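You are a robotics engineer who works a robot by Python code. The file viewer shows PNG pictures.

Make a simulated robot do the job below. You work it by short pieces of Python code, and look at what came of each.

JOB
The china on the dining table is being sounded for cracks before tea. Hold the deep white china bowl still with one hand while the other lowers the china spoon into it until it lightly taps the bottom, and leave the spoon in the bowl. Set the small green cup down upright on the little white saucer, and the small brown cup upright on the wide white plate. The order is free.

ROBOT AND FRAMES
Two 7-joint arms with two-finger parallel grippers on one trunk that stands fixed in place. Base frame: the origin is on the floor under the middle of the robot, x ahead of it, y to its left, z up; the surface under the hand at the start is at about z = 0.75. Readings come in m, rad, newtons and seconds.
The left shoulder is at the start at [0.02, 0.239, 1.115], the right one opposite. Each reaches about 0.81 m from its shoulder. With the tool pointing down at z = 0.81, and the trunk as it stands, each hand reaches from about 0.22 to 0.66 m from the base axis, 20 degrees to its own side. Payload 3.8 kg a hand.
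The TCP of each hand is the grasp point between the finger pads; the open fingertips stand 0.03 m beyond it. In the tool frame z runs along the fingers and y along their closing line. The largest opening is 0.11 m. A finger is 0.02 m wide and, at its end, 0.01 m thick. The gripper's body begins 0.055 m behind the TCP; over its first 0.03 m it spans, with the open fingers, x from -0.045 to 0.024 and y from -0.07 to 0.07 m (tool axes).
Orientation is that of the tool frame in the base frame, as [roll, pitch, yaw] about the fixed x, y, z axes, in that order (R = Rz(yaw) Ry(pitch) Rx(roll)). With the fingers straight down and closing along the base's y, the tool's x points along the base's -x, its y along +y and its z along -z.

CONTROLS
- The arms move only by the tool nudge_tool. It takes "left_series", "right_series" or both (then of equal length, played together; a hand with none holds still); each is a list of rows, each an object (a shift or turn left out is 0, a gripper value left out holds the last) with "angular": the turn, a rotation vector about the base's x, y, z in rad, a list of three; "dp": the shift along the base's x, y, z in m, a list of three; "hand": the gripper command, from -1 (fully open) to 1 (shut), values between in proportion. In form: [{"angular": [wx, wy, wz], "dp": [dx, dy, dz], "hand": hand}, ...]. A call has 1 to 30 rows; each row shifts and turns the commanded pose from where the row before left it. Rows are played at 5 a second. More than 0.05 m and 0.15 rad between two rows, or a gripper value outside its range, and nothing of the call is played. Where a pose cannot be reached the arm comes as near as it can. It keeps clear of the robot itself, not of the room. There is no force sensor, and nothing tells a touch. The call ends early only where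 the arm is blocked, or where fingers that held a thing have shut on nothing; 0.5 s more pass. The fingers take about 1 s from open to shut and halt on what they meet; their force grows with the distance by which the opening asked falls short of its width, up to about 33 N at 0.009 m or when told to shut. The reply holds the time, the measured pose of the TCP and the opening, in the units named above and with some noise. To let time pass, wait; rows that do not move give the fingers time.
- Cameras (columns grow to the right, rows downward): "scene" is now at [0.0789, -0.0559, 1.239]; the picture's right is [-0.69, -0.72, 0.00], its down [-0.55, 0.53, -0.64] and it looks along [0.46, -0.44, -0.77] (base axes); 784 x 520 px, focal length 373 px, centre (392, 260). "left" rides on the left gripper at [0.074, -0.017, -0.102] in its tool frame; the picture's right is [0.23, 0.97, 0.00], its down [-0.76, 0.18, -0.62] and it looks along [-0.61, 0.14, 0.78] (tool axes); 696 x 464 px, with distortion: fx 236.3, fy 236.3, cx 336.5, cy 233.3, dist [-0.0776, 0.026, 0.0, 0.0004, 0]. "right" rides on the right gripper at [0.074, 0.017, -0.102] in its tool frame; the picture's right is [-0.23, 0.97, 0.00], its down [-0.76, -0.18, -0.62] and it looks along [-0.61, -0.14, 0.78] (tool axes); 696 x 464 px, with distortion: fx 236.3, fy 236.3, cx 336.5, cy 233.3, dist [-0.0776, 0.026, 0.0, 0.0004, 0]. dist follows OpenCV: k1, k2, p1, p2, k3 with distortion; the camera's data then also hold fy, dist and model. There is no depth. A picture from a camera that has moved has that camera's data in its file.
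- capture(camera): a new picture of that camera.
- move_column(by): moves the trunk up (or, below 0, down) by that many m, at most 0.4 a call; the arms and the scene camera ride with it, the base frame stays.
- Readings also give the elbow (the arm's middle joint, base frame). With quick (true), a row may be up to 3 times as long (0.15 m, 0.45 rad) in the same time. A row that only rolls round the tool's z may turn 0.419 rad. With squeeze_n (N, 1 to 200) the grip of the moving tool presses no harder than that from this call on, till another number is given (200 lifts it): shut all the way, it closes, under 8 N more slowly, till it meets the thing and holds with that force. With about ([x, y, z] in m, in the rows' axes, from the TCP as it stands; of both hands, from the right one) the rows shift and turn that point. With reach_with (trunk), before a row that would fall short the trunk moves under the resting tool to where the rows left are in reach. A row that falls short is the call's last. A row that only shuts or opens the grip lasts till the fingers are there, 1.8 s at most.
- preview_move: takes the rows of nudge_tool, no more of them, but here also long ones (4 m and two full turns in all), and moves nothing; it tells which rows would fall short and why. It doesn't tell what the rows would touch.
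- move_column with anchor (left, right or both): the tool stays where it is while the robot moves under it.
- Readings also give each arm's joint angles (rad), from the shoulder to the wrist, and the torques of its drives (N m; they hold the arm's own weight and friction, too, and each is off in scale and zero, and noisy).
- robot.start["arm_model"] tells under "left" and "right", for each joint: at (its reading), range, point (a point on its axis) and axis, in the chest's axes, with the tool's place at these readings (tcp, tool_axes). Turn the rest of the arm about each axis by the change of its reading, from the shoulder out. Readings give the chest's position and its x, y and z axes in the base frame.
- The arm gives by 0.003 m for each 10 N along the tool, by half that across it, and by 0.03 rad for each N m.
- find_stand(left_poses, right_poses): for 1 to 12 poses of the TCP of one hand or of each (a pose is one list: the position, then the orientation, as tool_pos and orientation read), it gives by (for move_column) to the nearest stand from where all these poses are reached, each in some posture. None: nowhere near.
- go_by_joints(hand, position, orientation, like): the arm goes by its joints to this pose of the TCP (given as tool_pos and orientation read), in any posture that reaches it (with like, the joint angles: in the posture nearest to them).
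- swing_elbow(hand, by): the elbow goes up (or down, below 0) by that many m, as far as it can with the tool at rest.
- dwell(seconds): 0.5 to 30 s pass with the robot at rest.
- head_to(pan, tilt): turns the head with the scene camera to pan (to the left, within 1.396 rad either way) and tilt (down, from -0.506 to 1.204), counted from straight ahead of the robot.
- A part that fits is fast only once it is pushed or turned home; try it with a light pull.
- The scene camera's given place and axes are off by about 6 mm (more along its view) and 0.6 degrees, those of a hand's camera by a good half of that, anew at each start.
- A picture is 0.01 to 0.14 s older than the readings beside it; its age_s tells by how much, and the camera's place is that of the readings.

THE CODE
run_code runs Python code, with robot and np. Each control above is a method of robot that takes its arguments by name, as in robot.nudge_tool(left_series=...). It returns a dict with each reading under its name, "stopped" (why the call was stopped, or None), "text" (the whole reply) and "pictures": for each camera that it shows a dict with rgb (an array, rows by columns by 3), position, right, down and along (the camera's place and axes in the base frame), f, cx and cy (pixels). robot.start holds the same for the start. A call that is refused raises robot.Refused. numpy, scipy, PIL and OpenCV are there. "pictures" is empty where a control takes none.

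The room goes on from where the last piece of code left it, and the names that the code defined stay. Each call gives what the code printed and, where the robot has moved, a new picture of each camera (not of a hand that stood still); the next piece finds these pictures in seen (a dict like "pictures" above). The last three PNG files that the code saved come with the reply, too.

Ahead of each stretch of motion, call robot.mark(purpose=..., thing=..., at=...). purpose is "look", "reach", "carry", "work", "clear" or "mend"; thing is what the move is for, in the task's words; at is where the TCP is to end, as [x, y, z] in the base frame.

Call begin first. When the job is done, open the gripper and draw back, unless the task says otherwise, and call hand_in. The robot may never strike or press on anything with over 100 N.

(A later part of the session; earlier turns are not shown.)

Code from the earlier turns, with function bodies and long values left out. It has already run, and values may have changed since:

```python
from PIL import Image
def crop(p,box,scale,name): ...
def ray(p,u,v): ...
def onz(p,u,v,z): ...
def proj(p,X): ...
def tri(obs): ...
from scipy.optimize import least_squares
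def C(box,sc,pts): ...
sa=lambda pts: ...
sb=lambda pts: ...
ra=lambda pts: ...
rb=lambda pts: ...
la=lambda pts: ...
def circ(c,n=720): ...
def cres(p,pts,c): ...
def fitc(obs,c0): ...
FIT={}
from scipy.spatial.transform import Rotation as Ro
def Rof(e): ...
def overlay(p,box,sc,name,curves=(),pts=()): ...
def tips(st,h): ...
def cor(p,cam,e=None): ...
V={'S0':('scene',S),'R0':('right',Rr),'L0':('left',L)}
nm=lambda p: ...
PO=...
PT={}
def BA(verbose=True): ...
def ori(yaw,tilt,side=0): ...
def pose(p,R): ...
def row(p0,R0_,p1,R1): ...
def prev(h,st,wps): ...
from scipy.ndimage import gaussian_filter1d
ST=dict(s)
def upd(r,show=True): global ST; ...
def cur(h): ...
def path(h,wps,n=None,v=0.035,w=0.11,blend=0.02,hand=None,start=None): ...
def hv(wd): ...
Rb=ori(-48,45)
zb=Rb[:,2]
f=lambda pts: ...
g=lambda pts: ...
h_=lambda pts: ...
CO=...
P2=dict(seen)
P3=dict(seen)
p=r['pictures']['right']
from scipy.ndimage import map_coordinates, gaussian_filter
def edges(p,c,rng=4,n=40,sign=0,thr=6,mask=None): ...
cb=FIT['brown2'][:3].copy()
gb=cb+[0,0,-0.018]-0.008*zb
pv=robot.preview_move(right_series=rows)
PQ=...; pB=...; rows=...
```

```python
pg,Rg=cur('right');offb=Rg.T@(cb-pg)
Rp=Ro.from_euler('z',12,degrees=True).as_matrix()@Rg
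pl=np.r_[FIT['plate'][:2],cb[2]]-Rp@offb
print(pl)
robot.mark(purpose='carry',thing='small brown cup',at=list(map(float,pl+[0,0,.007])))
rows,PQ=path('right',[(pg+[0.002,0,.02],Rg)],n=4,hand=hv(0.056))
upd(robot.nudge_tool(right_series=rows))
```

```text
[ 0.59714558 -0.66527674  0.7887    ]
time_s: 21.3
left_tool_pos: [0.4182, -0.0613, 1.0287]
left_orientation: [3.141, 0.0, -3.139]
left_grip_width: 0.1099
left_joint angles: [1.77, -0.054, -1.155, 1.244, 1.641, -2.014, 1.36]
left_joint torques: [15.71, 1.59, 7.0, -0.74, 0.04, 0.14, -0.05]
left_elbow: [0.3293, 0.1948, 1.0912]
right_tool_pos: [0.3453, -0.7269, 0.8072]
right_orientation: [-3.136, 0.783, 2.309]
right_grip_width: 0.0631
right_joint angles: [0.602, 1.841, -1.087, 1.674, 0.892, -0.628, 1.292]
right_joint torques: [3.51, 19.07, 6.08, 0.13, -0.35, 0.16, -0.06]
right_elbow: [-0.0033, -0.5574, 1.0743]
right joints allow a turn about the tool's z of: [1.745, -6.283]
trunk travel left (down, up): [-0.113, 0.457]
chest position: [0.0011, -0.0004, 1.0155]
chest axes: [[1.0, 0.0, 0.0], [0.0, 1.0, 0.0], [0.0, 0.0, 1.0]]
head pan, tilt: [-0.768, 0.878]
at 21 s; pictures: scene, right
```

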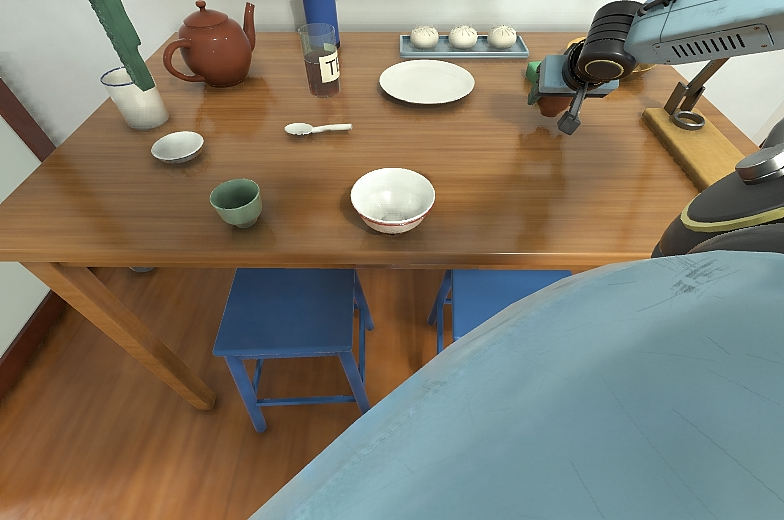

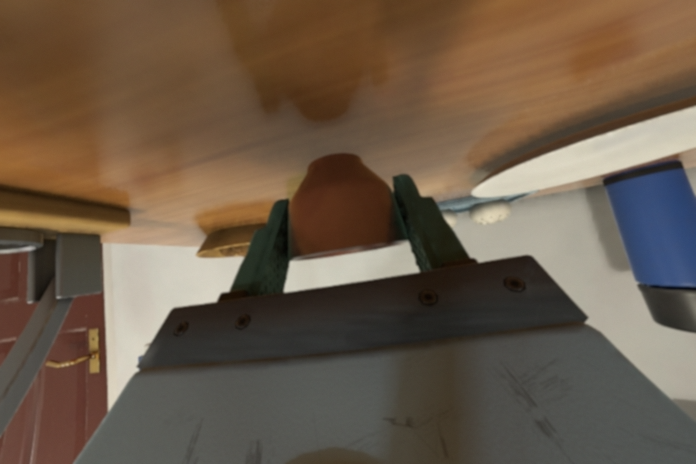

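```python
P4=dict(seen);s4=dict(ST)
rows,PQ=path('right',[(pg+[0.04,0.01,.05],Rg),(pl+[-.03,-0.005,.05],Rp),(pl+[0,0,.02],Rp)],v=0.027,blend=0.015)
pv=robot.preview_move(right_series=rows);print(len(rows),pv['text'])
if 'every row' in pv['text']: upd(robot.nudge_tool(right_series=rows))
pC=robot.capture(camera='right')['pictures']['right']
overlay(cor(pC,'right'),(220,90,470,290),5,'a.png',curves=[circ(FIT['plate'])])
```

```text
14 every row is in reach
time_s: 24.6
left_tool_pos: [0.4182, -0.0613, 1.0286]
left_orientation: [3.141, 0.0, -3.139]
left_grip_width: 0.1099
left_joint angles: [1.77, -0.054, -1.155, 1.244, 1.641, -2.014, 1.36]
left_joint torques: [15.51, 1.2, 6.96, -0.95, 0.06, 0.17, -0.05]
left_elbow: [0.3293, 0.1948, 1.0912]
right_tool_pos: [0.5959, -0.6671, 0.8098]
right_orientation: [-3.134, 0.787, 2.517]
right_grip_width: 0.0631
right_joint angles: [1.037, 0.96, -0.738, 0.873, 0.749, -0.941, 0.496]
right_joint torques: [10.91, 10.43, 4.32, 4.62, -0.3, 0.48, 0.01]
right_elbow: [0.2041, -0.4948, 0.9334]
right joints allow a turn about the tool's z of: [3.665, -3.665]
trunk travel left (down, up): [-0.113, 0.457]
chest position: [0.0012, -0.0005, 1.0155]
chest axes: [[1.0, 0.0, -0.0001], [0.0, 1.0, 0.0001], [0.0001, -0.0001, 1.0]]
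head pan, tilt: [-0.768, 0.878]
at 25 s; pictures: scene, right, a.png
```

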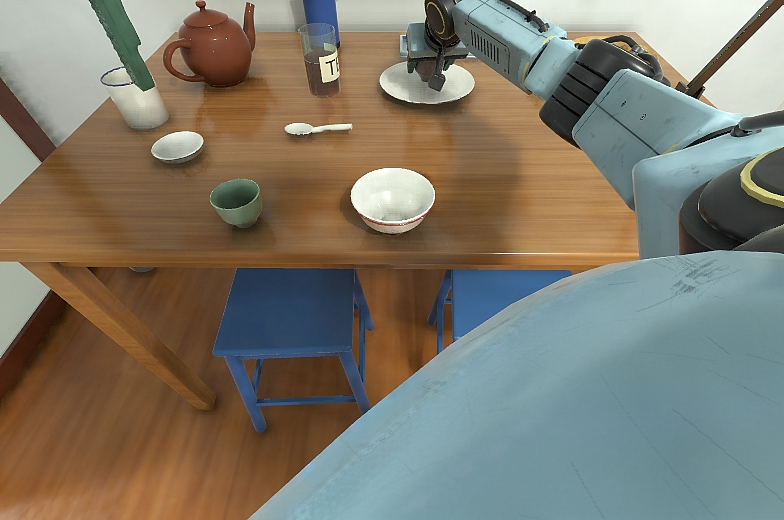

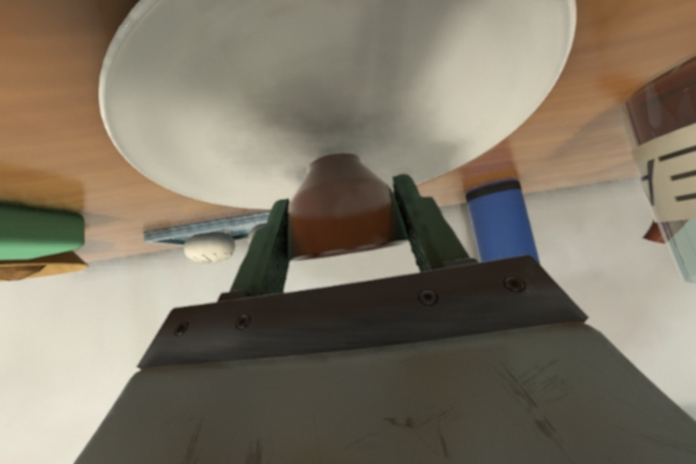

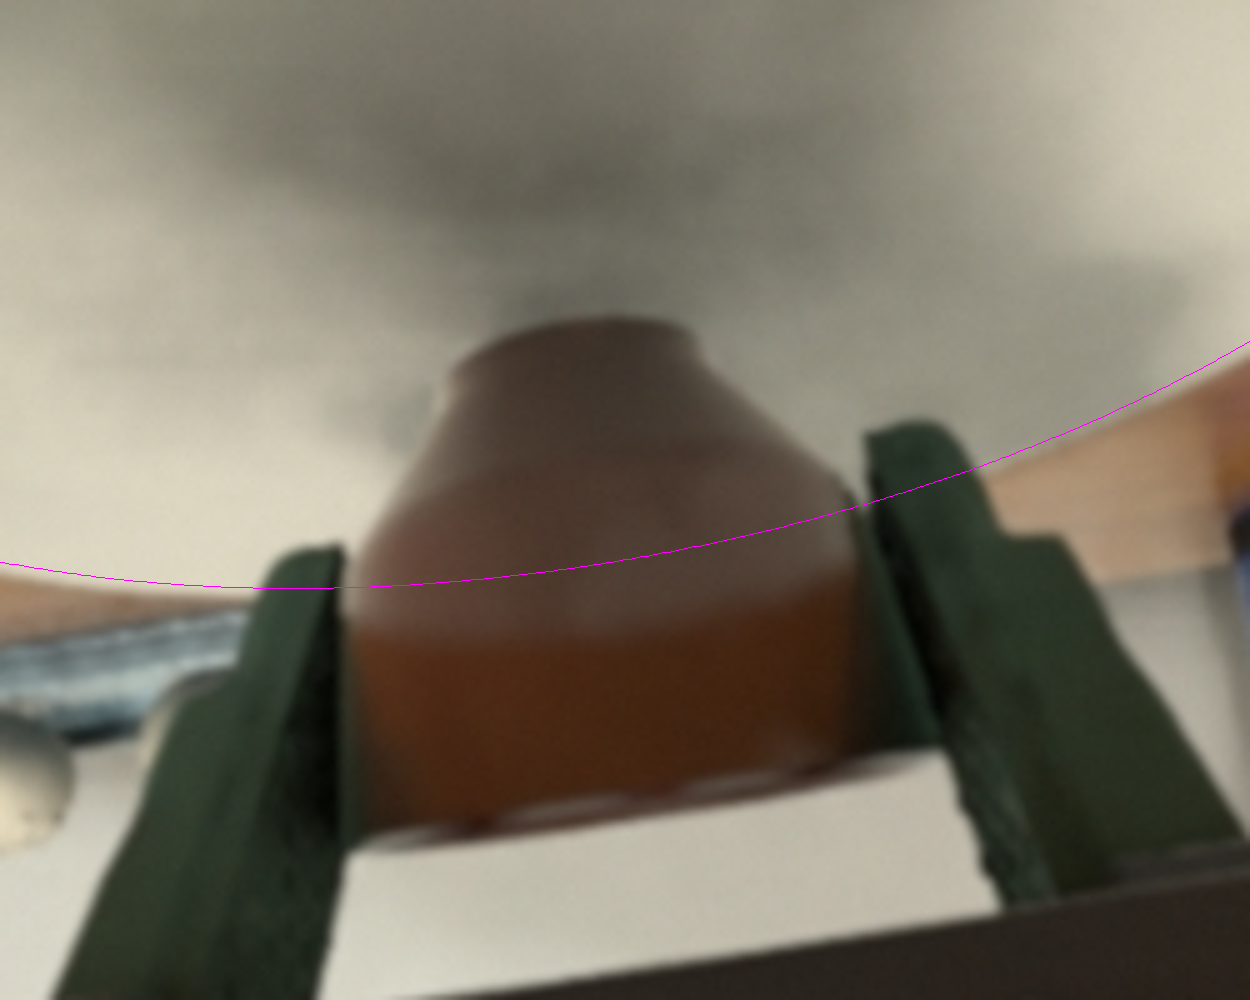

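```python
def brief(h): print(ST['time_s'],ST[h+'_tool_pos'],ST[h+'_orientation'],ST[h+'_grip_width'],ST[h+'_joint torques'],ST['stopped'])
def down(h,ds):
    upd(robot.nudge_tool(**{h+'_series':[{'dp':[0,0,-d]} for d in ds]}),False);brief(h)
down('right',[.004,.005,.003,.002])
pD=robot.capture(camera='right')['pictures']['right']
overlay(cor(pD,'right'),(220,90,470,290),5,'a.png')
```

```text
25.8 [0.596, -0.6658, 0.7958] [-3.134, 0.787, 2.515] 0.0631 [11.71, 9.15, 4.16, 4.19, -0.22, 0.64, -0.07] None
at 26 s; pictures: scene, right, a.png
```

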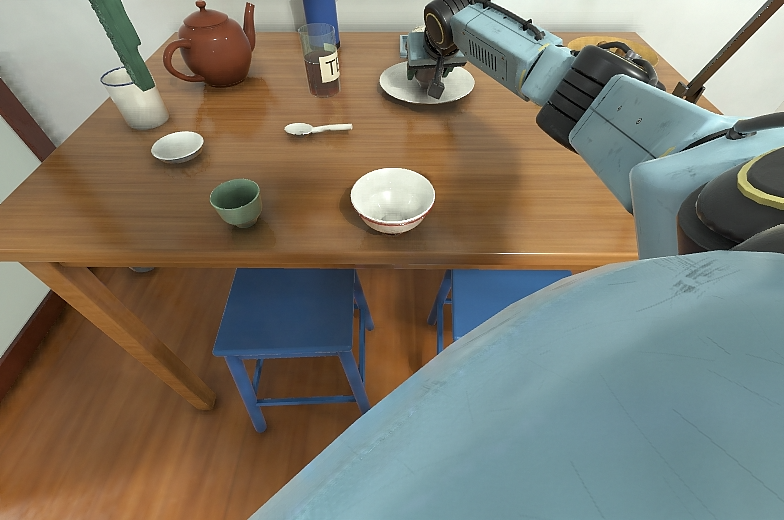

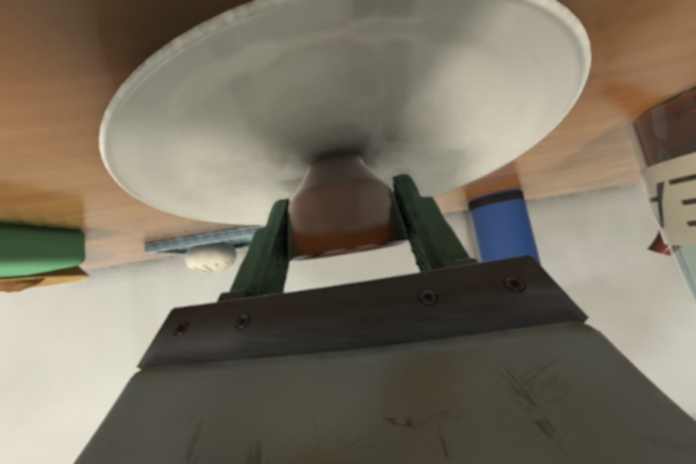

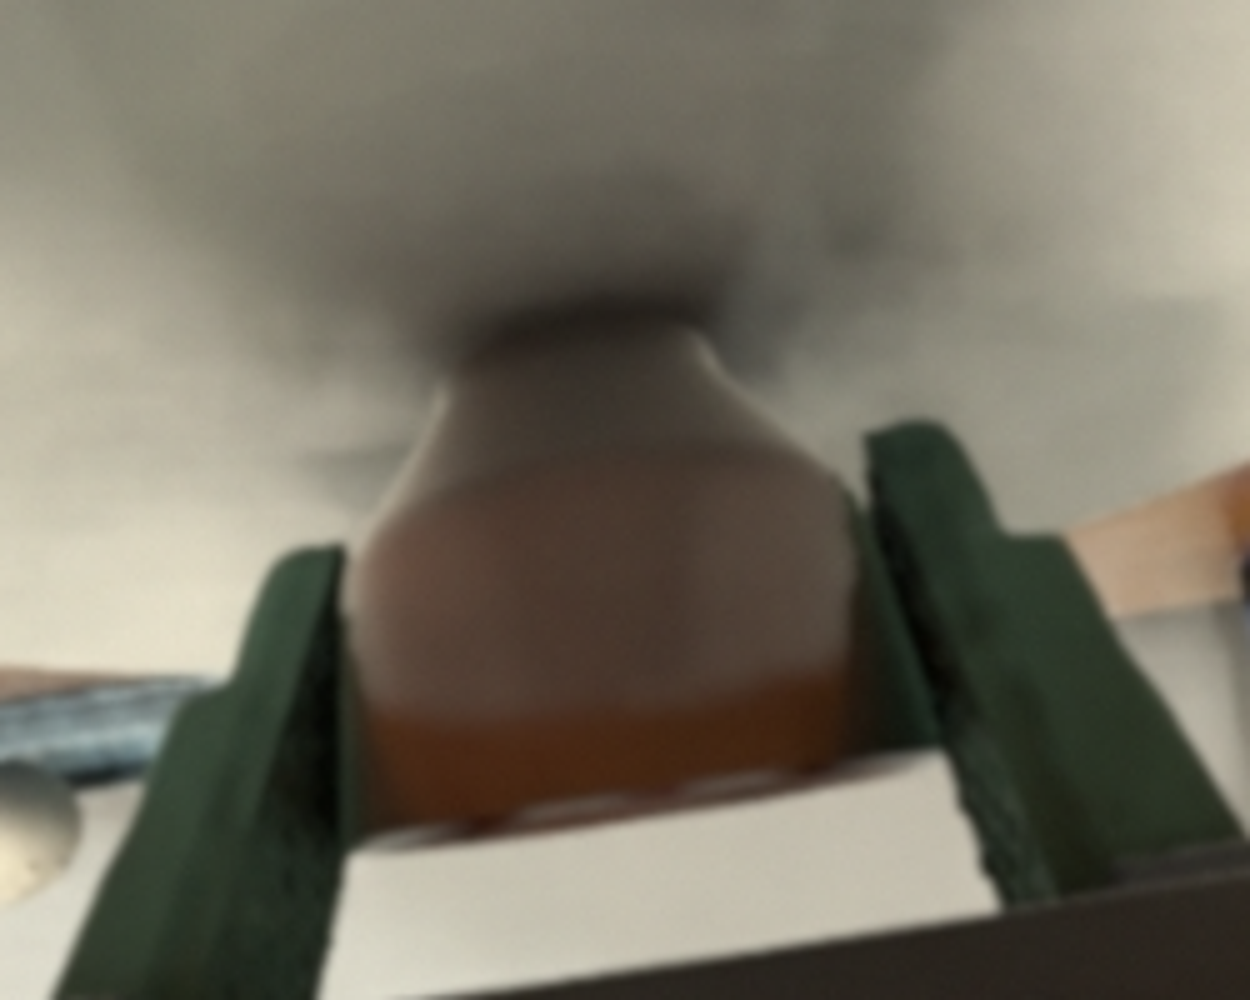

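```python
down('right',[.0015,.0015])
pD=robot.capture(camera='right')['pictures']['right']
overlay(cor(pD,'right'),(220,90,470,290),5,'a.png')
```

```text
26.4 [0.5964, -0.6663, 0.7946] [-3.135, 0.788, 2.517] 0.0631 [9.79, 7.86, 3.33, 3.61, -0.12, 0.27, -0.03] None
at 26 s; pictures: scene, a.png
```

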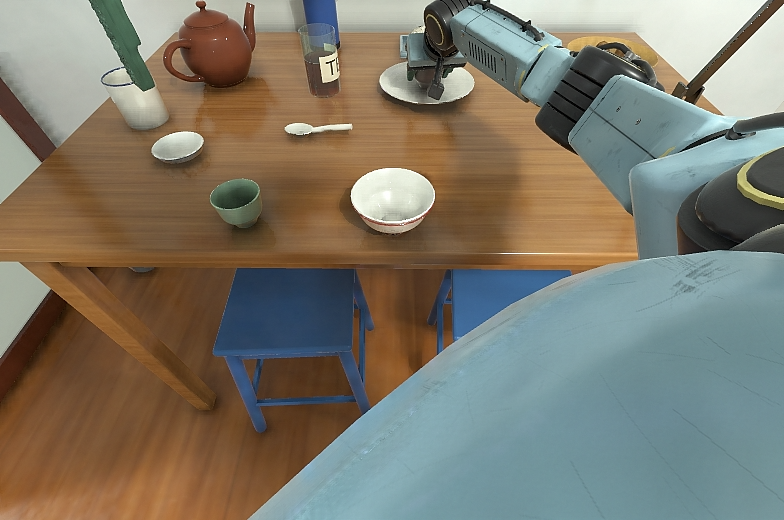

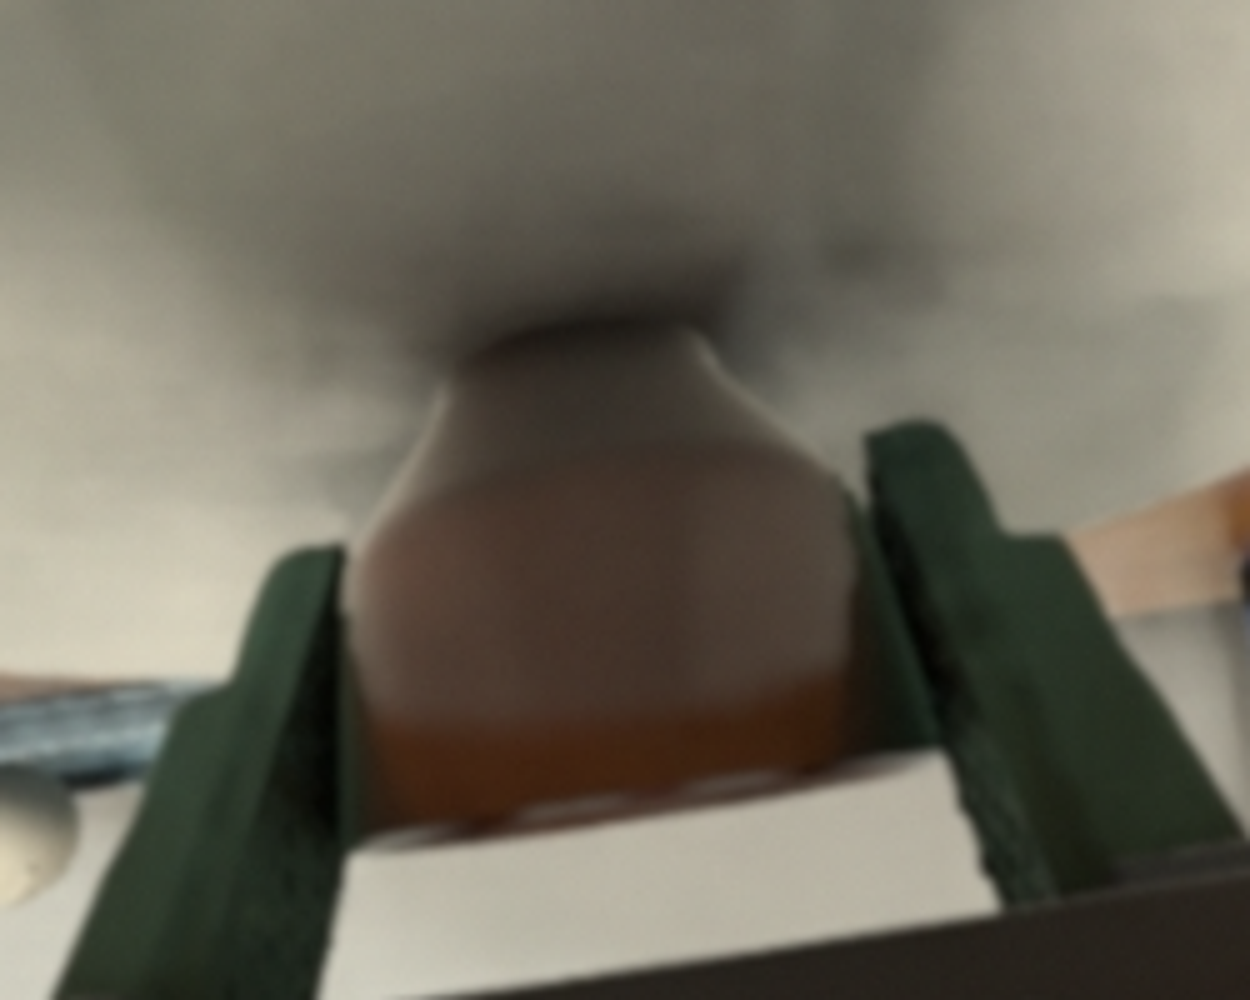

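```python
p,R=cur('right')
ah=PT['tip']-PT['hend'];ysp=np.degrees(np.arctan2(ah[1],ah[0]));print(ysp)
hd=(PT['neck']-PT['hend']);hd/=np.linalg.norm(hd)
Rs=ori(ysp,50);zs=Rs[:,2]
gs=PT['hend']+0.02*hd-0.019*zs
back=p-0.075*R[:,2]+[0,0,.01]
robot.mark(purpose='clear',thing='small brown cup',at=list(map(float,back)))
upd(robot.nudge_tool(right_series=[{'hand':hv(0.092)}]),False);brief('right')
rows,PQ=path('right',[(back,R)],v=0.03)
upd(robot.nudge_tool(right_series=rows),False);brief('right')
pE=robot.capture(camera='right')['pictures']['right'];Image.fromarray(pE['rgb']).save('a.png')
robot.mark(purpose='reach',thing='china spoon',at=list(map(float,gs)))
rows,PQ=path('right',[(gs-0.075*zs,Rs)],v=0.03,hand=(7,hv(0.045)))
pv=robot.preview_move(right_series=rows);print(len(rows),pv['text'])
if 'every row' in pv['text']: upd(robot.nudge_tool(right_series=rows))
```

```text
38.73068543211863
27.2 [0.5968, -0.6664, 0.793] [-3.135, 0.788, 2.517] 0.0924 [10.75, 9.83, 4.06, 4.36, -0.2, 0.51, -0.03] None
28.9 [0.5535, -0.6338, 0.8571] [-3.133, 0.788, 2.517] 0.0924 [9.54, 10.28, 5.91, 3.28, -0.3, 0.35, -0.05] None
15 every row is in reach
time_s: 32.4
left_tool_pos: [0.4182, -0.0613, 1.0286]
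left_orientation: [3.141, 0.0, -3.139]
left_grip_width: 0.1099
left_joint angles: [1.77, -0.054, -1.155, 1.244, 1.642, -2.014, 1.36]
left_joint torques: [15.6, 1.7, 6.9, -0.67, 0.05, 0.15, -0.06]
left_elbow: [0.3293, 0.1948, 1.0912]
right_tool_pos: [0.5284, -0.4646, 0.8309]
right_orientation: [3.14, 0.872, -2.466]
right_grip_width: 0.0448
right_joint angles: [0.726, 1.253, -0.653, 1.414, 1.915, -0.956, -0.813]
right_joint torques: [7.64, 14.36, 6.54, 3.17, 0.29, 0.5, 0.0]
right_elbow: [0.1153, -0.5402, 0.9425]
right joints allow a turn about the tool's z of: [3.84, -2.094]
trunk travel left (down, up): [-0.113, 0.457]
chest position: [0.0011, -0.0004, 1.015]
chest axes: [[1.0, 0.0, 0.0], [0.0, 1.0, 0.0], [0.0, 0.0, 1.0]]
head pan, tilt: [-0.768, 0.878]
at 32 s; pictures: scene, right, a.png
```

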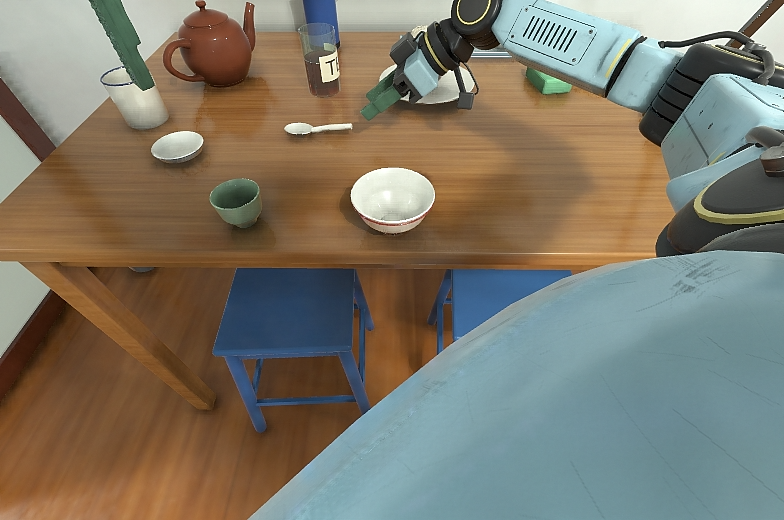

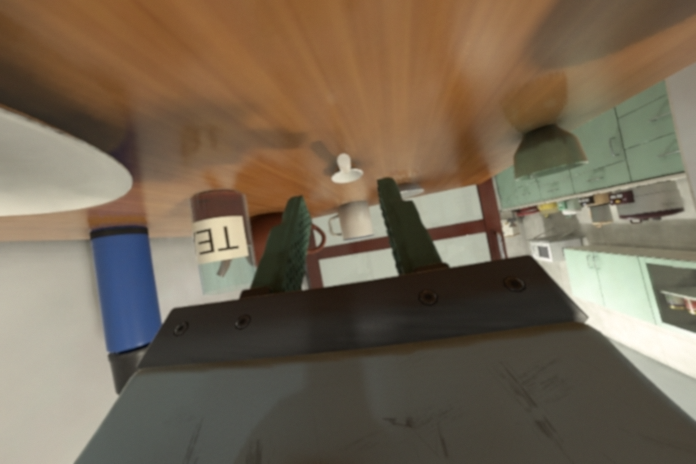

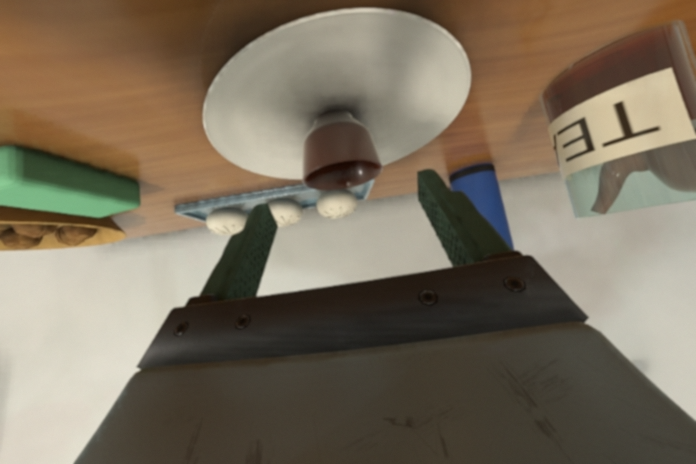

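```python
def avg(c,n=5):
    ps=[robot.capture(camera=c)['pictures'][c] for i in range(n)]
    q=dict(ps[-1]);q['rgb']=np.mean([x['rgb'] for x in ps],0).astype(np.uint8);return q
P5={c:avg(c) for c in('scene','left','right')};s5=dict(ST)
sp=[PT[k] for k in('hend','neck','tip')]
overlay(cor(P5['right'],'right'),(280,120,440,220),8,'a.png',pts=sp+tips(ST,'right'),curves=[circ(FIT['saucer'])])
overlay(cor(P5['scene'],'scene'),(275,80,415,150),10,'b.png',pts=sp+tips(ST,'right'))
overlay(cor(P5['left'],'left'),(0,90,180,230),7,'c.png',pts=sp+tips(ST,'right'))
# cup foot height when it stood on the table
q=cor(pB,'right');pts=C((220,90),5,[(455,368),(500,338),(560,320),(620,315),(680,323),(698,345)])
r=least_squares(lambda x:cres(q,pts,[cb[0],cb[1],x[0],x[1]]),[.75,.015],diff_step=1e-4);print(r.x,r.fun)
```

```text
[0.74981266 0.01438354] [ 0.83541998  0.03744228 -0.24374587 -0.41060965  0.21407298 -0.54242381]
at 32 s; pictures: a.png, b.png, c.png
```

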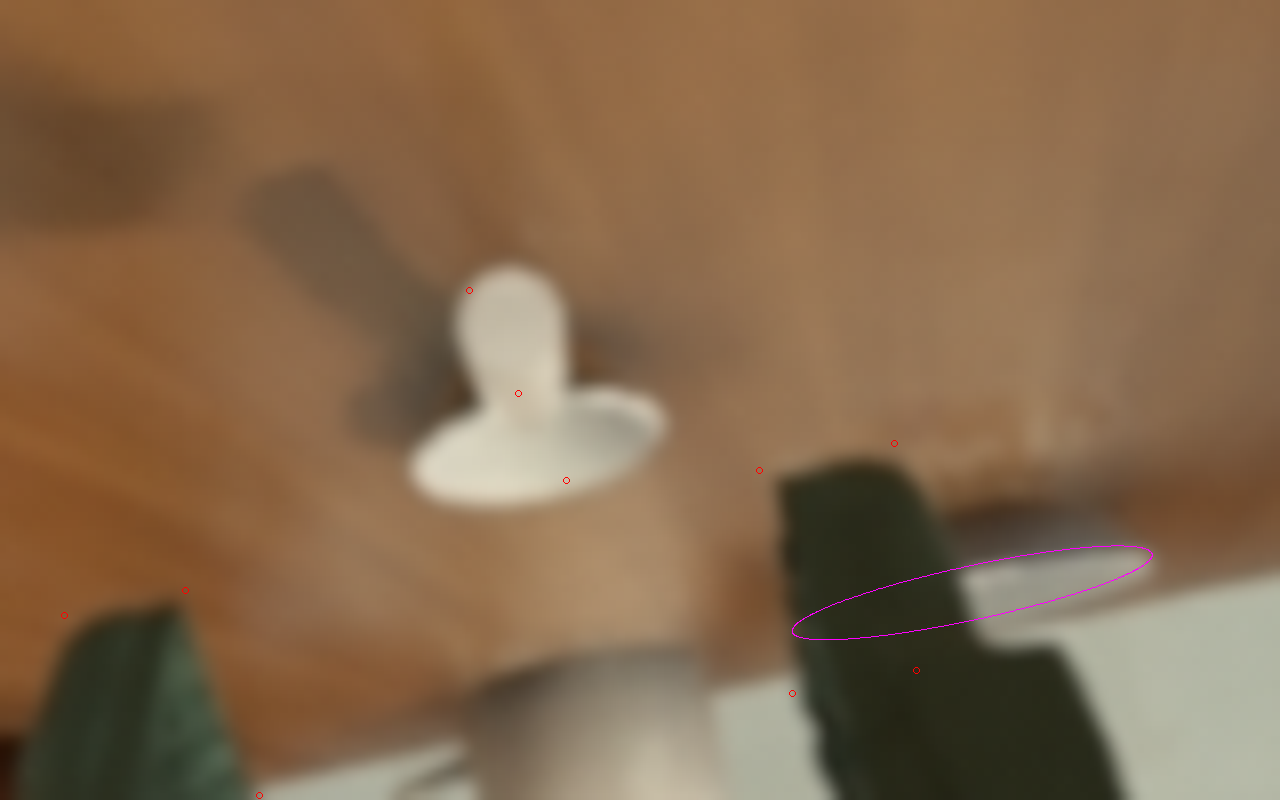

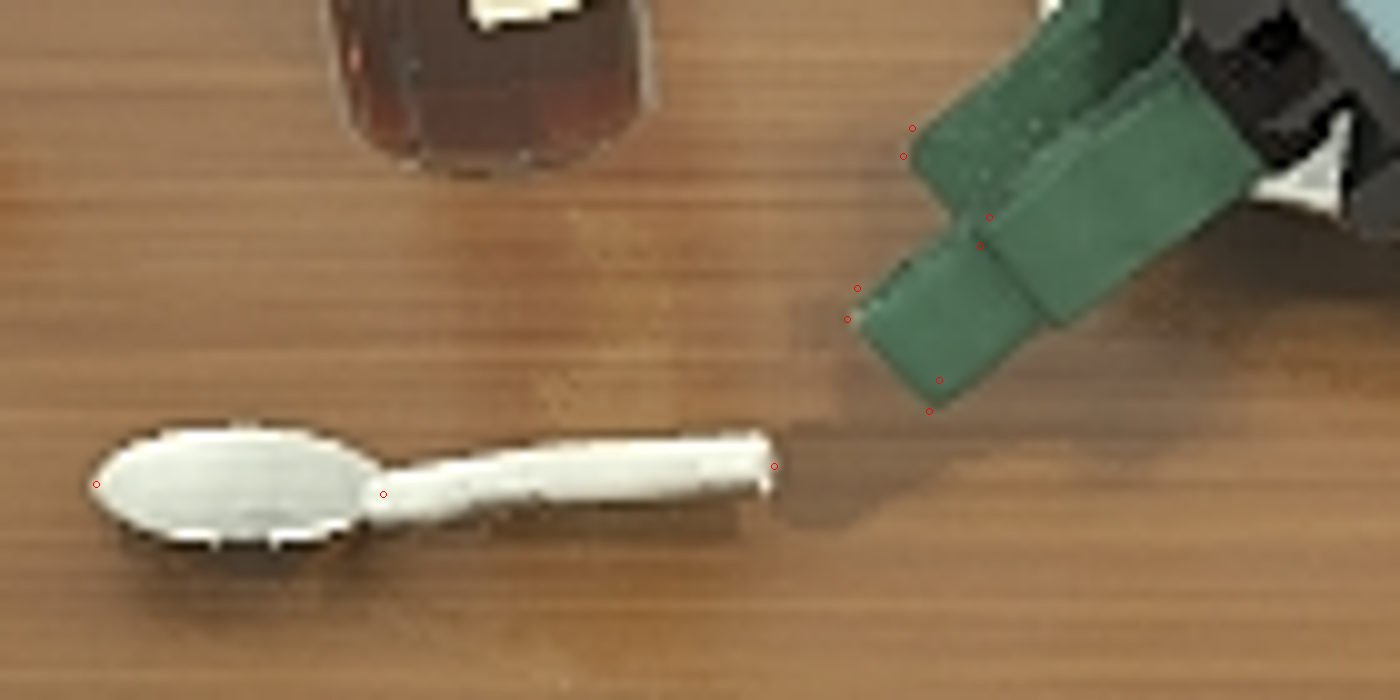

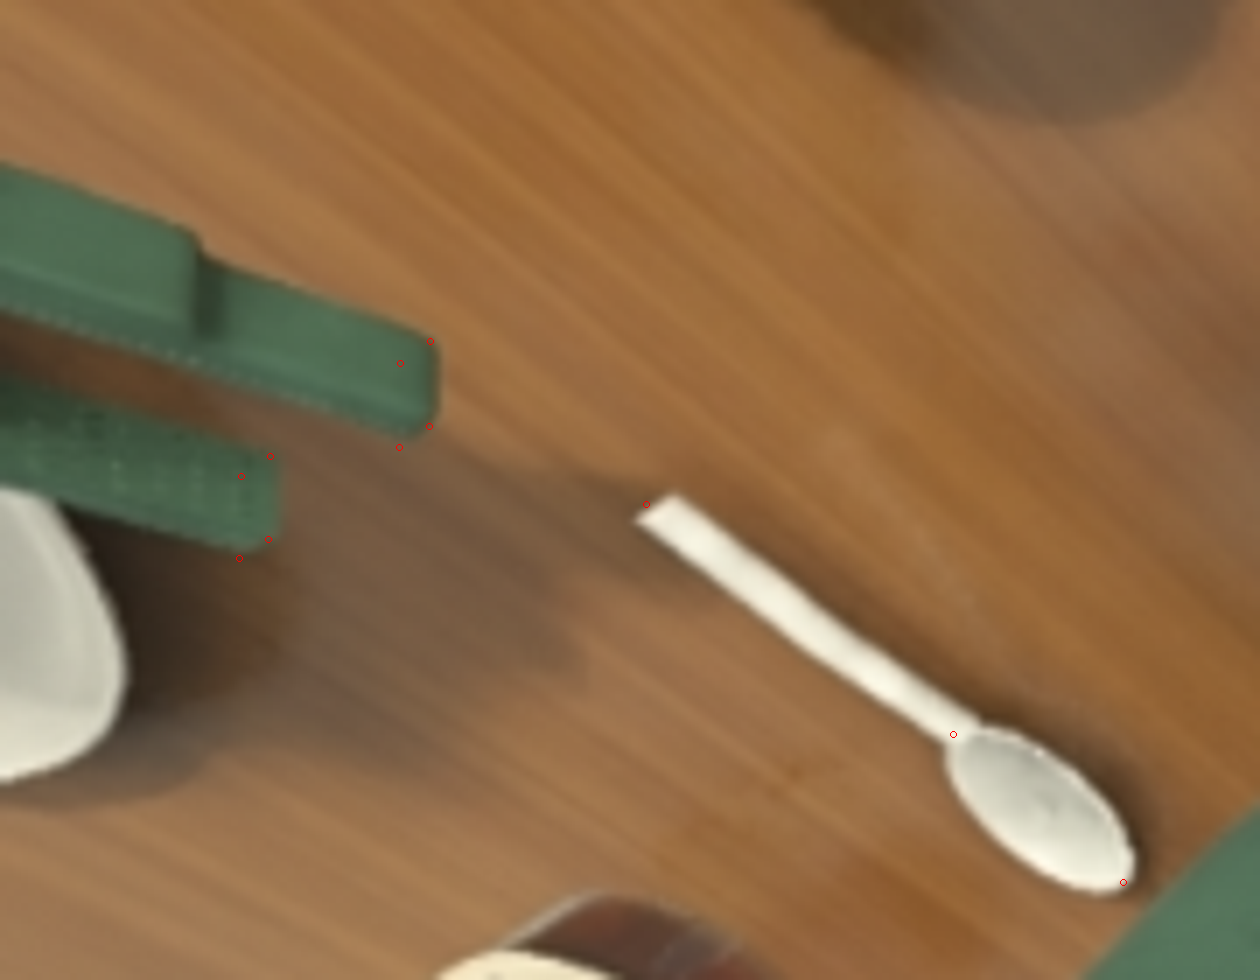

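```python
V.update(R5=('right',P5['right']),S5=('scene',P5['scene']),L5=('left',P5['left']))
f=lambda x,y:C((280,120),8,[(x,y)])[0];g=lambda x,y:C((275,80),10,[(x,y)])[0];h_=lambda x,y:C((0,90),7,[(x,y)])[0]
PO+=[('hend','R5',f(511,320)),('hend','S5',g(770,464)),('hend','L5',h_(655,507)),('neck','S5',g(378,495)),('neck','L5',h_(962,735)),('neck','R5',f(528,400)),('tip','S5',g(92,486)),('tip','L5',h_(1125,884)),('tip','R5',f(555,500))]
BA(False)
q=cor(P5['right'],'right');o,d=ray(q,*f(511,320));t=(PT['hend']-o)@d;print('by right cam',o+t*d,t, 'dia',112/8/236*t)
for x,y in[(700,466),(600,470),(500,480),(430,492)]:
    o,d=ray(cor(P5['scene'],'scene'),*g(x,y));n=np.cross(PT['tip']-PT['hend'],[0,0,1]);X=o+d*((PT['hend']-o)@n)/(d@n);print(X.round(4))
```

```text
scene [-0.003   0.0006  0.005  -0.0004 -0.0008  0.0074]
left [ 0.0036  0.0096 -0.0009  0.0007  0.0015 -0.0024]
right [ 0.0034 -0.0028 -0.0029 -0.0036 -0.0012  0.0011]
bowl [ 0.3588 -0.3289  0.8072  0.0564]
bowlbot [ 0.3585 -0.3283  0.7552  0.0185]
green [ 0.5164 -0.1803  0.7995  0.0329]
saucer [ 0.7407 -0.1861  0.7678  0.0428]
brown [ 0.3506 -0.7301  0.8     0.0327]
plate [ 0.603  -0.6671  0.7694  0.1002]
brown2 [ 0.3489 -0.7307  0.8003  0.0327]
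trayR [ 0.5348 -0.9559  0.7646]
hend [ 0.5658 -0.4291  0.7761]
neck [ 0.6261 -0.3858  0.7619]
corner [0.7495 0.1382 0.7458]
tip [ 0.6684 -0.3522  0.7612]
trayL [ 0.7557 -0.7379  0.7608]
dz -0.001554008205897135
by right cam [ 0.56587367 -0.42892077  0.77656245] 0.18733929707131722 dia 0.011113348131349328
[ 0.5761 -0.4213  0.7743]
[ 0.591  -0.4102  0.7719]
[ 0.6062 -0.3988  0.7682]
[ 0.6171 -0.3906  0.7646]
at 32 s; pictures: none, as the robot has not moved
```

```python
ysp=37.0;Rs=ori(ysp,50);zs=Rs[:,2]
gs=np.array([.582,-.4169,.7735])-0.018*zs
robot.mark(purpose='reach',thing='china spoon',at=list(map(float,gs)))
rows,PQ=path('right',[(gs,Rs)],v=0.022)
upd(robot.nudge_tool(right_series=rows),False);brief('right');print(gs)
if np.linalg.norm(cur('right')[0]-gs)<0.004:
    upd(robot.nudge_tool(right_series=[{'hand':hv(0.018)},{'hand':hv(0.004)}]))
P6={c:avg(c,3) for c in('scene','left','right')};s6=dict(ST)
sp=[PT[k] for k in('hend','neck','tip')]
overlay(cor(P6['right'],'right'),(270,150,430,280),7,'a.png',pts=sp)
overlay(cor(P6['scene'],'scene'),(275,80,415,150),10,'b.png',pts=sp)
overlay(cor(P6['left'],'left'),(0,90,180,230),6,'c.png',pts=sp)
```

```text
34.1 [0.5706, -0.4252, 0.7842] [3.135, 0.872, -2.494] 0.0448 [9.88, 11.27, 5.91, 3.51, 0.27, 0.51, -0.03] None
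[ 0.57098777 -0.42519831  0.78507018]
time_s: 35.0
left_tool_pos: [0.4182, -0.0612, 1.0287]
left_orientation: [3.141, 0.0, -3.139]
left_grip_width: 0.1099
left_joint angles: [1.77, -0.054, -1.155, 1.244, 1.642, -2.014, 1.36]
left_joint torques: [15.68, 1.44, 7.1, -0.6, 0.05, 0.14, -0.07]
left_elbow: [0.3293, 0.1948, 1.0912]
right_tool_pos: [0.5706, -0.4253, 0.7841]
right_orientation: [3.135, 0.872, -2.494]
right_grip_width: 0.0091
right_joint angles: [0.775, 1.072, -0.716, 1.321, 1.761, -0.894, -0.757]
right_joint torques: [9.45, 11.62, 6.12, 3.62, 0.32, 0.43, -0.04]
right_elbow: [0.1565, -0.5106, 0.908]
right joints allow a turn about the tool's z of: [3.84, -2.269]
trunk travel left (down, up): [-0.113, 0.457]
chest position: [0.0011, -0.0004, 1.015]
chest axes: [[1.0, 0.0, 0.0], [0.0, 1.0, 0.0], [0.0, 0.0, 1.0]]
head pan, tilt: [-0.768, 0.878]
at 35 s; pictures: scene, right, a.png, b.png, c.png
```

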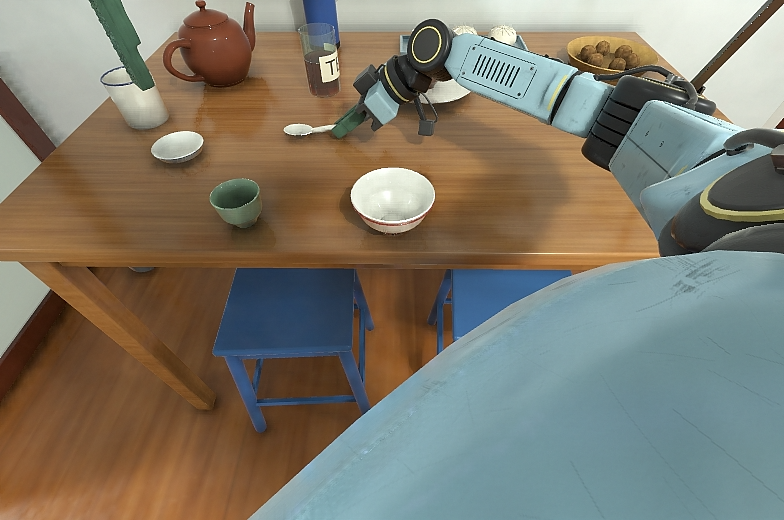

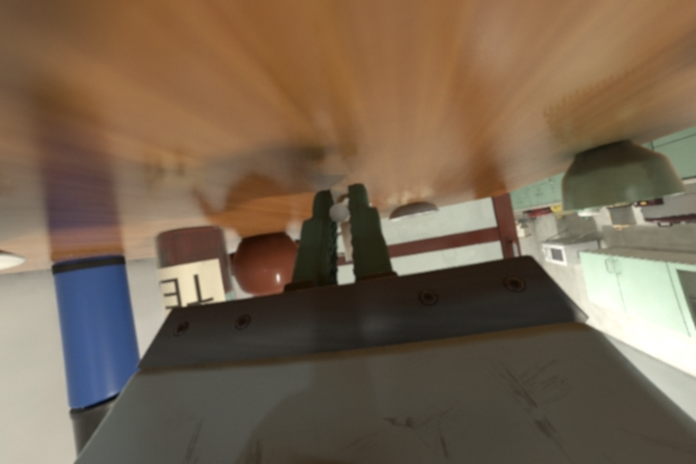

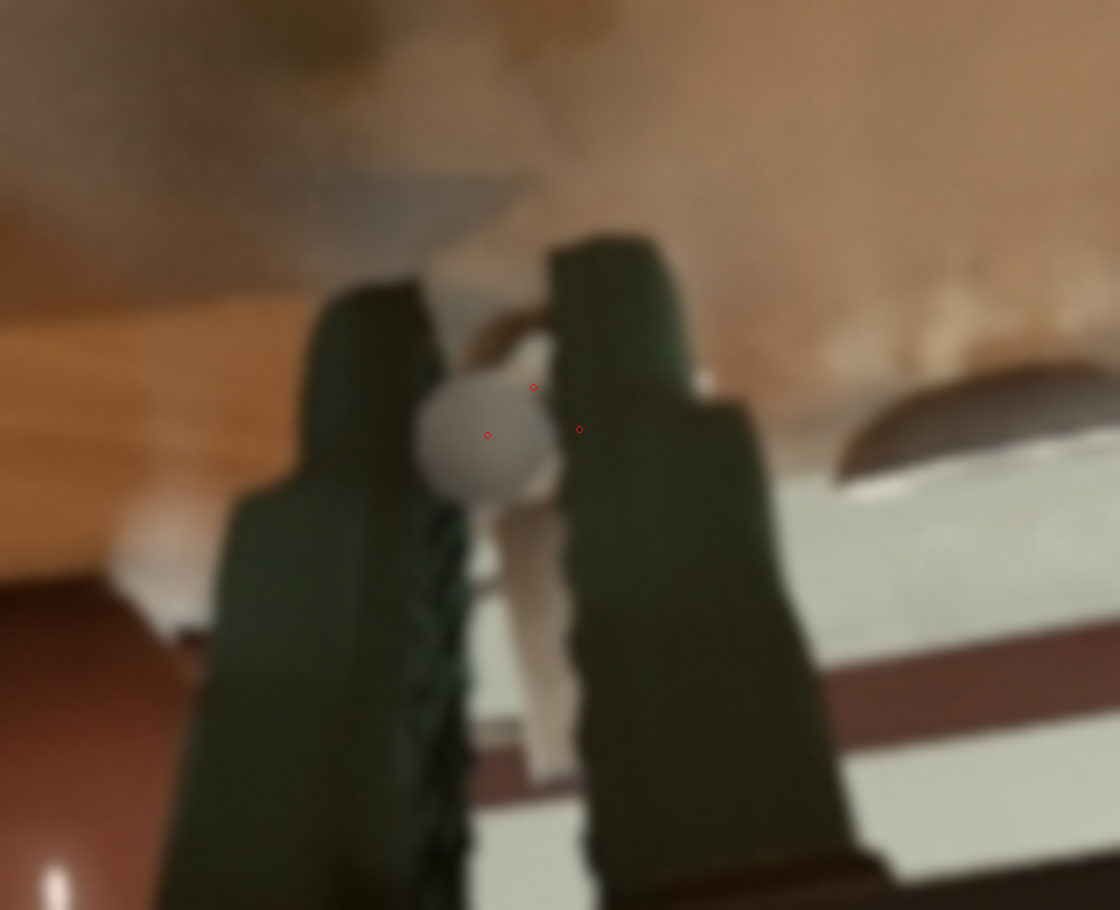

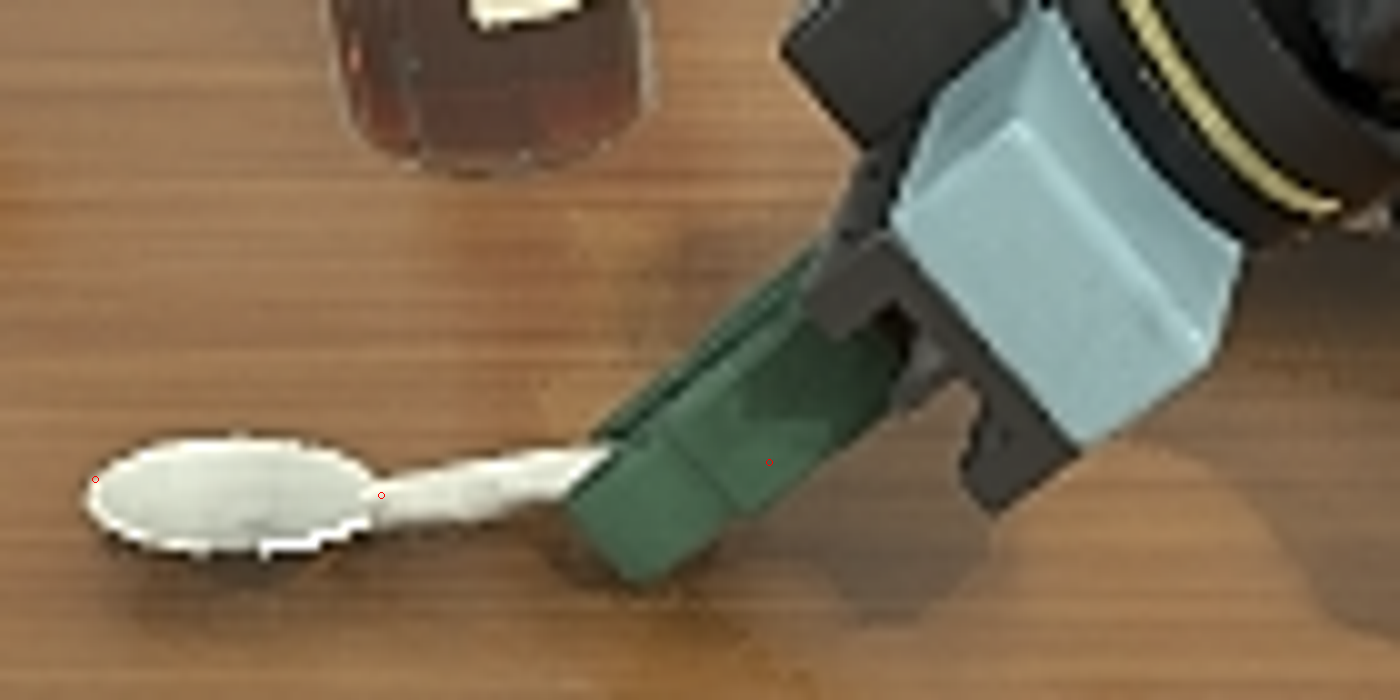

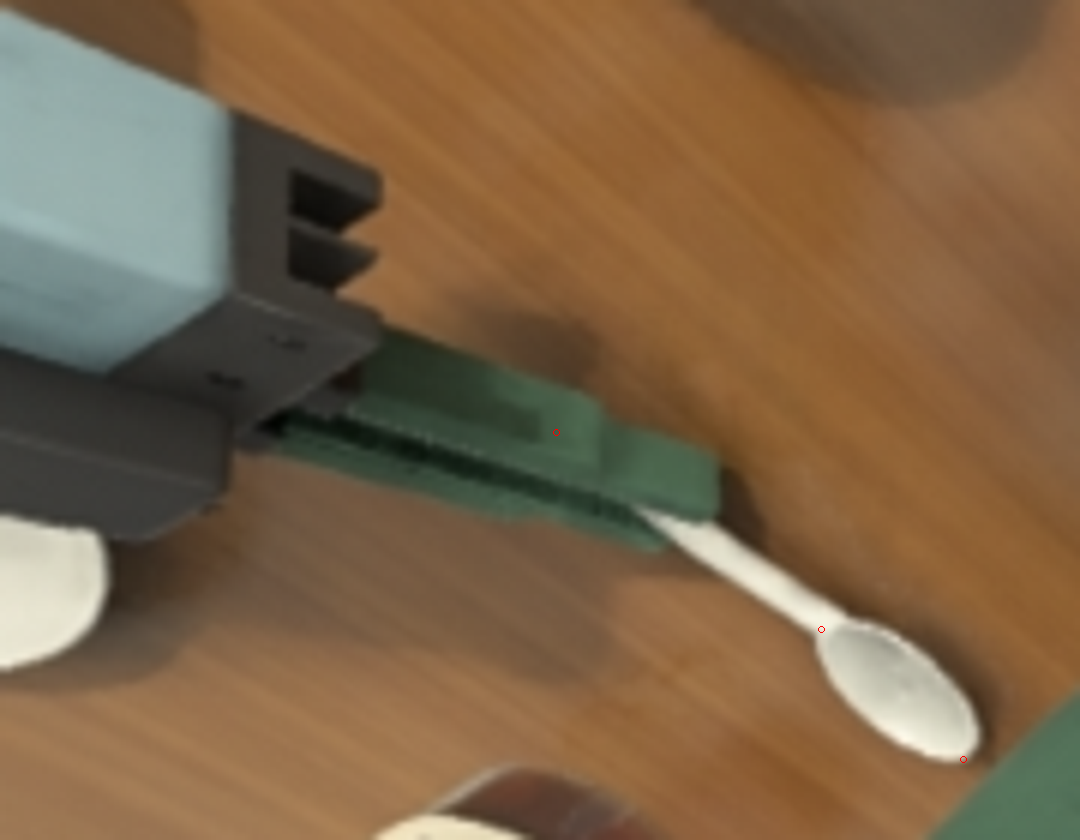

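```python
p,R=cur('right')
tipw=np.array([.6669,-.3507,.7612]);tip_t=R.T@(tipw-p);print(tip_t)
def by_tip(tp,Q): return (np.array(tp)-Q@tip_t,Q)
B=FIT['bowl'][:3].copy()
def leftpose(az,lean,depth=0.017,rr=0.0545):
    Q=ori(az-90,0,-lean);a=np.radians(az)
    return B+rr*np.array([np.cos(a),np.sin(a),0])-(0.03-depth)*Q[:,2],Q
gl,Ql=leftpose(100,23)
stage=by_tip([.47,-.337,.82],ori(72,38));hover=by_tip([B[0],B[1],.825],ori(90,5));tap=by_tip([B[0],B[1],.756],ori(90,5))
def rws(h,wps):
    p,R=cur(h);o=[]
    for q,Q in wps:o.append(row(p,R,q,Q));p,R=np.array(q),Q
    return o
pl_=(gl-0.06*Ql[:,2],Ql)
print(gl,stage[0],hover[0],tap[0])
print(robot.preview_move(right_series=rws('right',[stage,stage,hover,tap]),left_series=rws('left',[pl_,(gl,Ql),(gl,Ql),(gl,Ql)]))['text'])
```

```text
[-0.06082524  0.00068968  0.10799572]
[ 0.34847163 -0.27024548  0.81916701] [ 0.43529828 -0.44603277  0.86765403] [ 0.35950718 -0.39892607  0.92728349] [ 0.35950718 -0.39892607  0.85828349]
every row is in reach
at 35 s; pictures: scene
```

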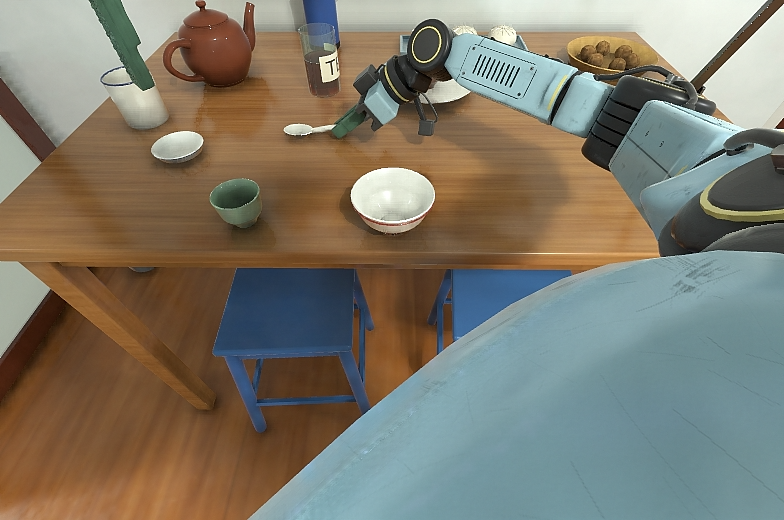

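```python
p,R=cur('right')
robot.mark(purpose='reach',thing='deep white china bowl',at=list(map(float,gl)))
rr,_=path('right',[(p+[-.006,-.003,.045],R),stage],n=14,blend=0.015)
lr,_=path('left',[pl_],n=14,hand=(4,hv(0.035)))
pv=robot.preview_move(right_series=rr,left_series=lr);print(pv['text'])
if 'every row' in pv['text']: upd(robot.nudge_tool(right_series=rr,left_series=lr))
def look(n=3):
    return {c:avg(c,n) for c in('scene','left','right')}
def tipnow():
    p,R=cur('right');return p+R@tip_t
P7=look();s7=dict(ST)
bc=[circ(FIT['bowl']),circ(FIT['bowlbot'])]
def around(P,c,X,w,h,sc,name,curves=(),pts=()):
    q=cor(P[c],c);u,v=proj(q,X)[0].astype(int);box=(u-w,v-h,u+w,v+h);print(name,box,sc);overlay(q,box,sc,name,curves,pts)
around(P7,'right',B-[0,0,.02],110,80,6,'a.png',bc[:1])
around(P7,'left',B,170,120,4,'b.png',bc,[tipnow()])
around(P7,'scene',B+[0.04,0,.03],110,90,6,'c.png',bc,[tipnow()])
```

```text
every row is in reach
time_s: 38.1
left_tool_pos: [0.3432, -0.2464, 0.8769]
left_orientation: [-2.744, -0.002, -2.968]
left_grip_width: 0.0351
left_joint angles: [1.585, -0.276, -1.473, 1.363, 1.47, -1.278, 1.822]
left_joint torques: [13.49, 0.55, 8.24, -0.24, -0.07, 0.61, -0.04]
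left_elbow: [0.3217, 0.1244, 1.0235]
right_tool_pos: [0.4346, -0.4453, 0.8654]
right_orientation: [-3.133, 0.665, -1.886]
right_grip_width: 0.0091
right_joint angles: [0.824, 1.353, -0.663, 1.51, 2.019, -1.457, -1.162]
right_joint torques: [7.32, 12.34, 6.54, 2.38, 0.47, 0.12, 0.0]
right_elbow: [0.1012, -0.5486, 0.977]
left joints allow a turn about the tool's z of: [4.712, -1.222]
right joints allow a turn about the tool's z of: [4.189, -1.92]
trunk travel left (down, up): [-0.113, 0.457]
chest position: [0.0011, -0.0005, 1.0156]
chest axes: [[1.0, 0.0, 0.0], [0.0, 1.0, 0.0001], [0.0, -0.0001, 1.0]]
head pan, tilt: [-0.768, 0.878]
a.png (np.int64(350), np.int64(69), np.int64(570), np.int64(229)) 6
b.png (np.int64(106), np.int64(27), np.int64(446), np.int64(267)) 4
c.png (np.int64(262), np.int64(72), np.int64(482), np.int64(252)) 6
at 38 s; pictures: scene, right, left, a.png, b.png, c.png
```

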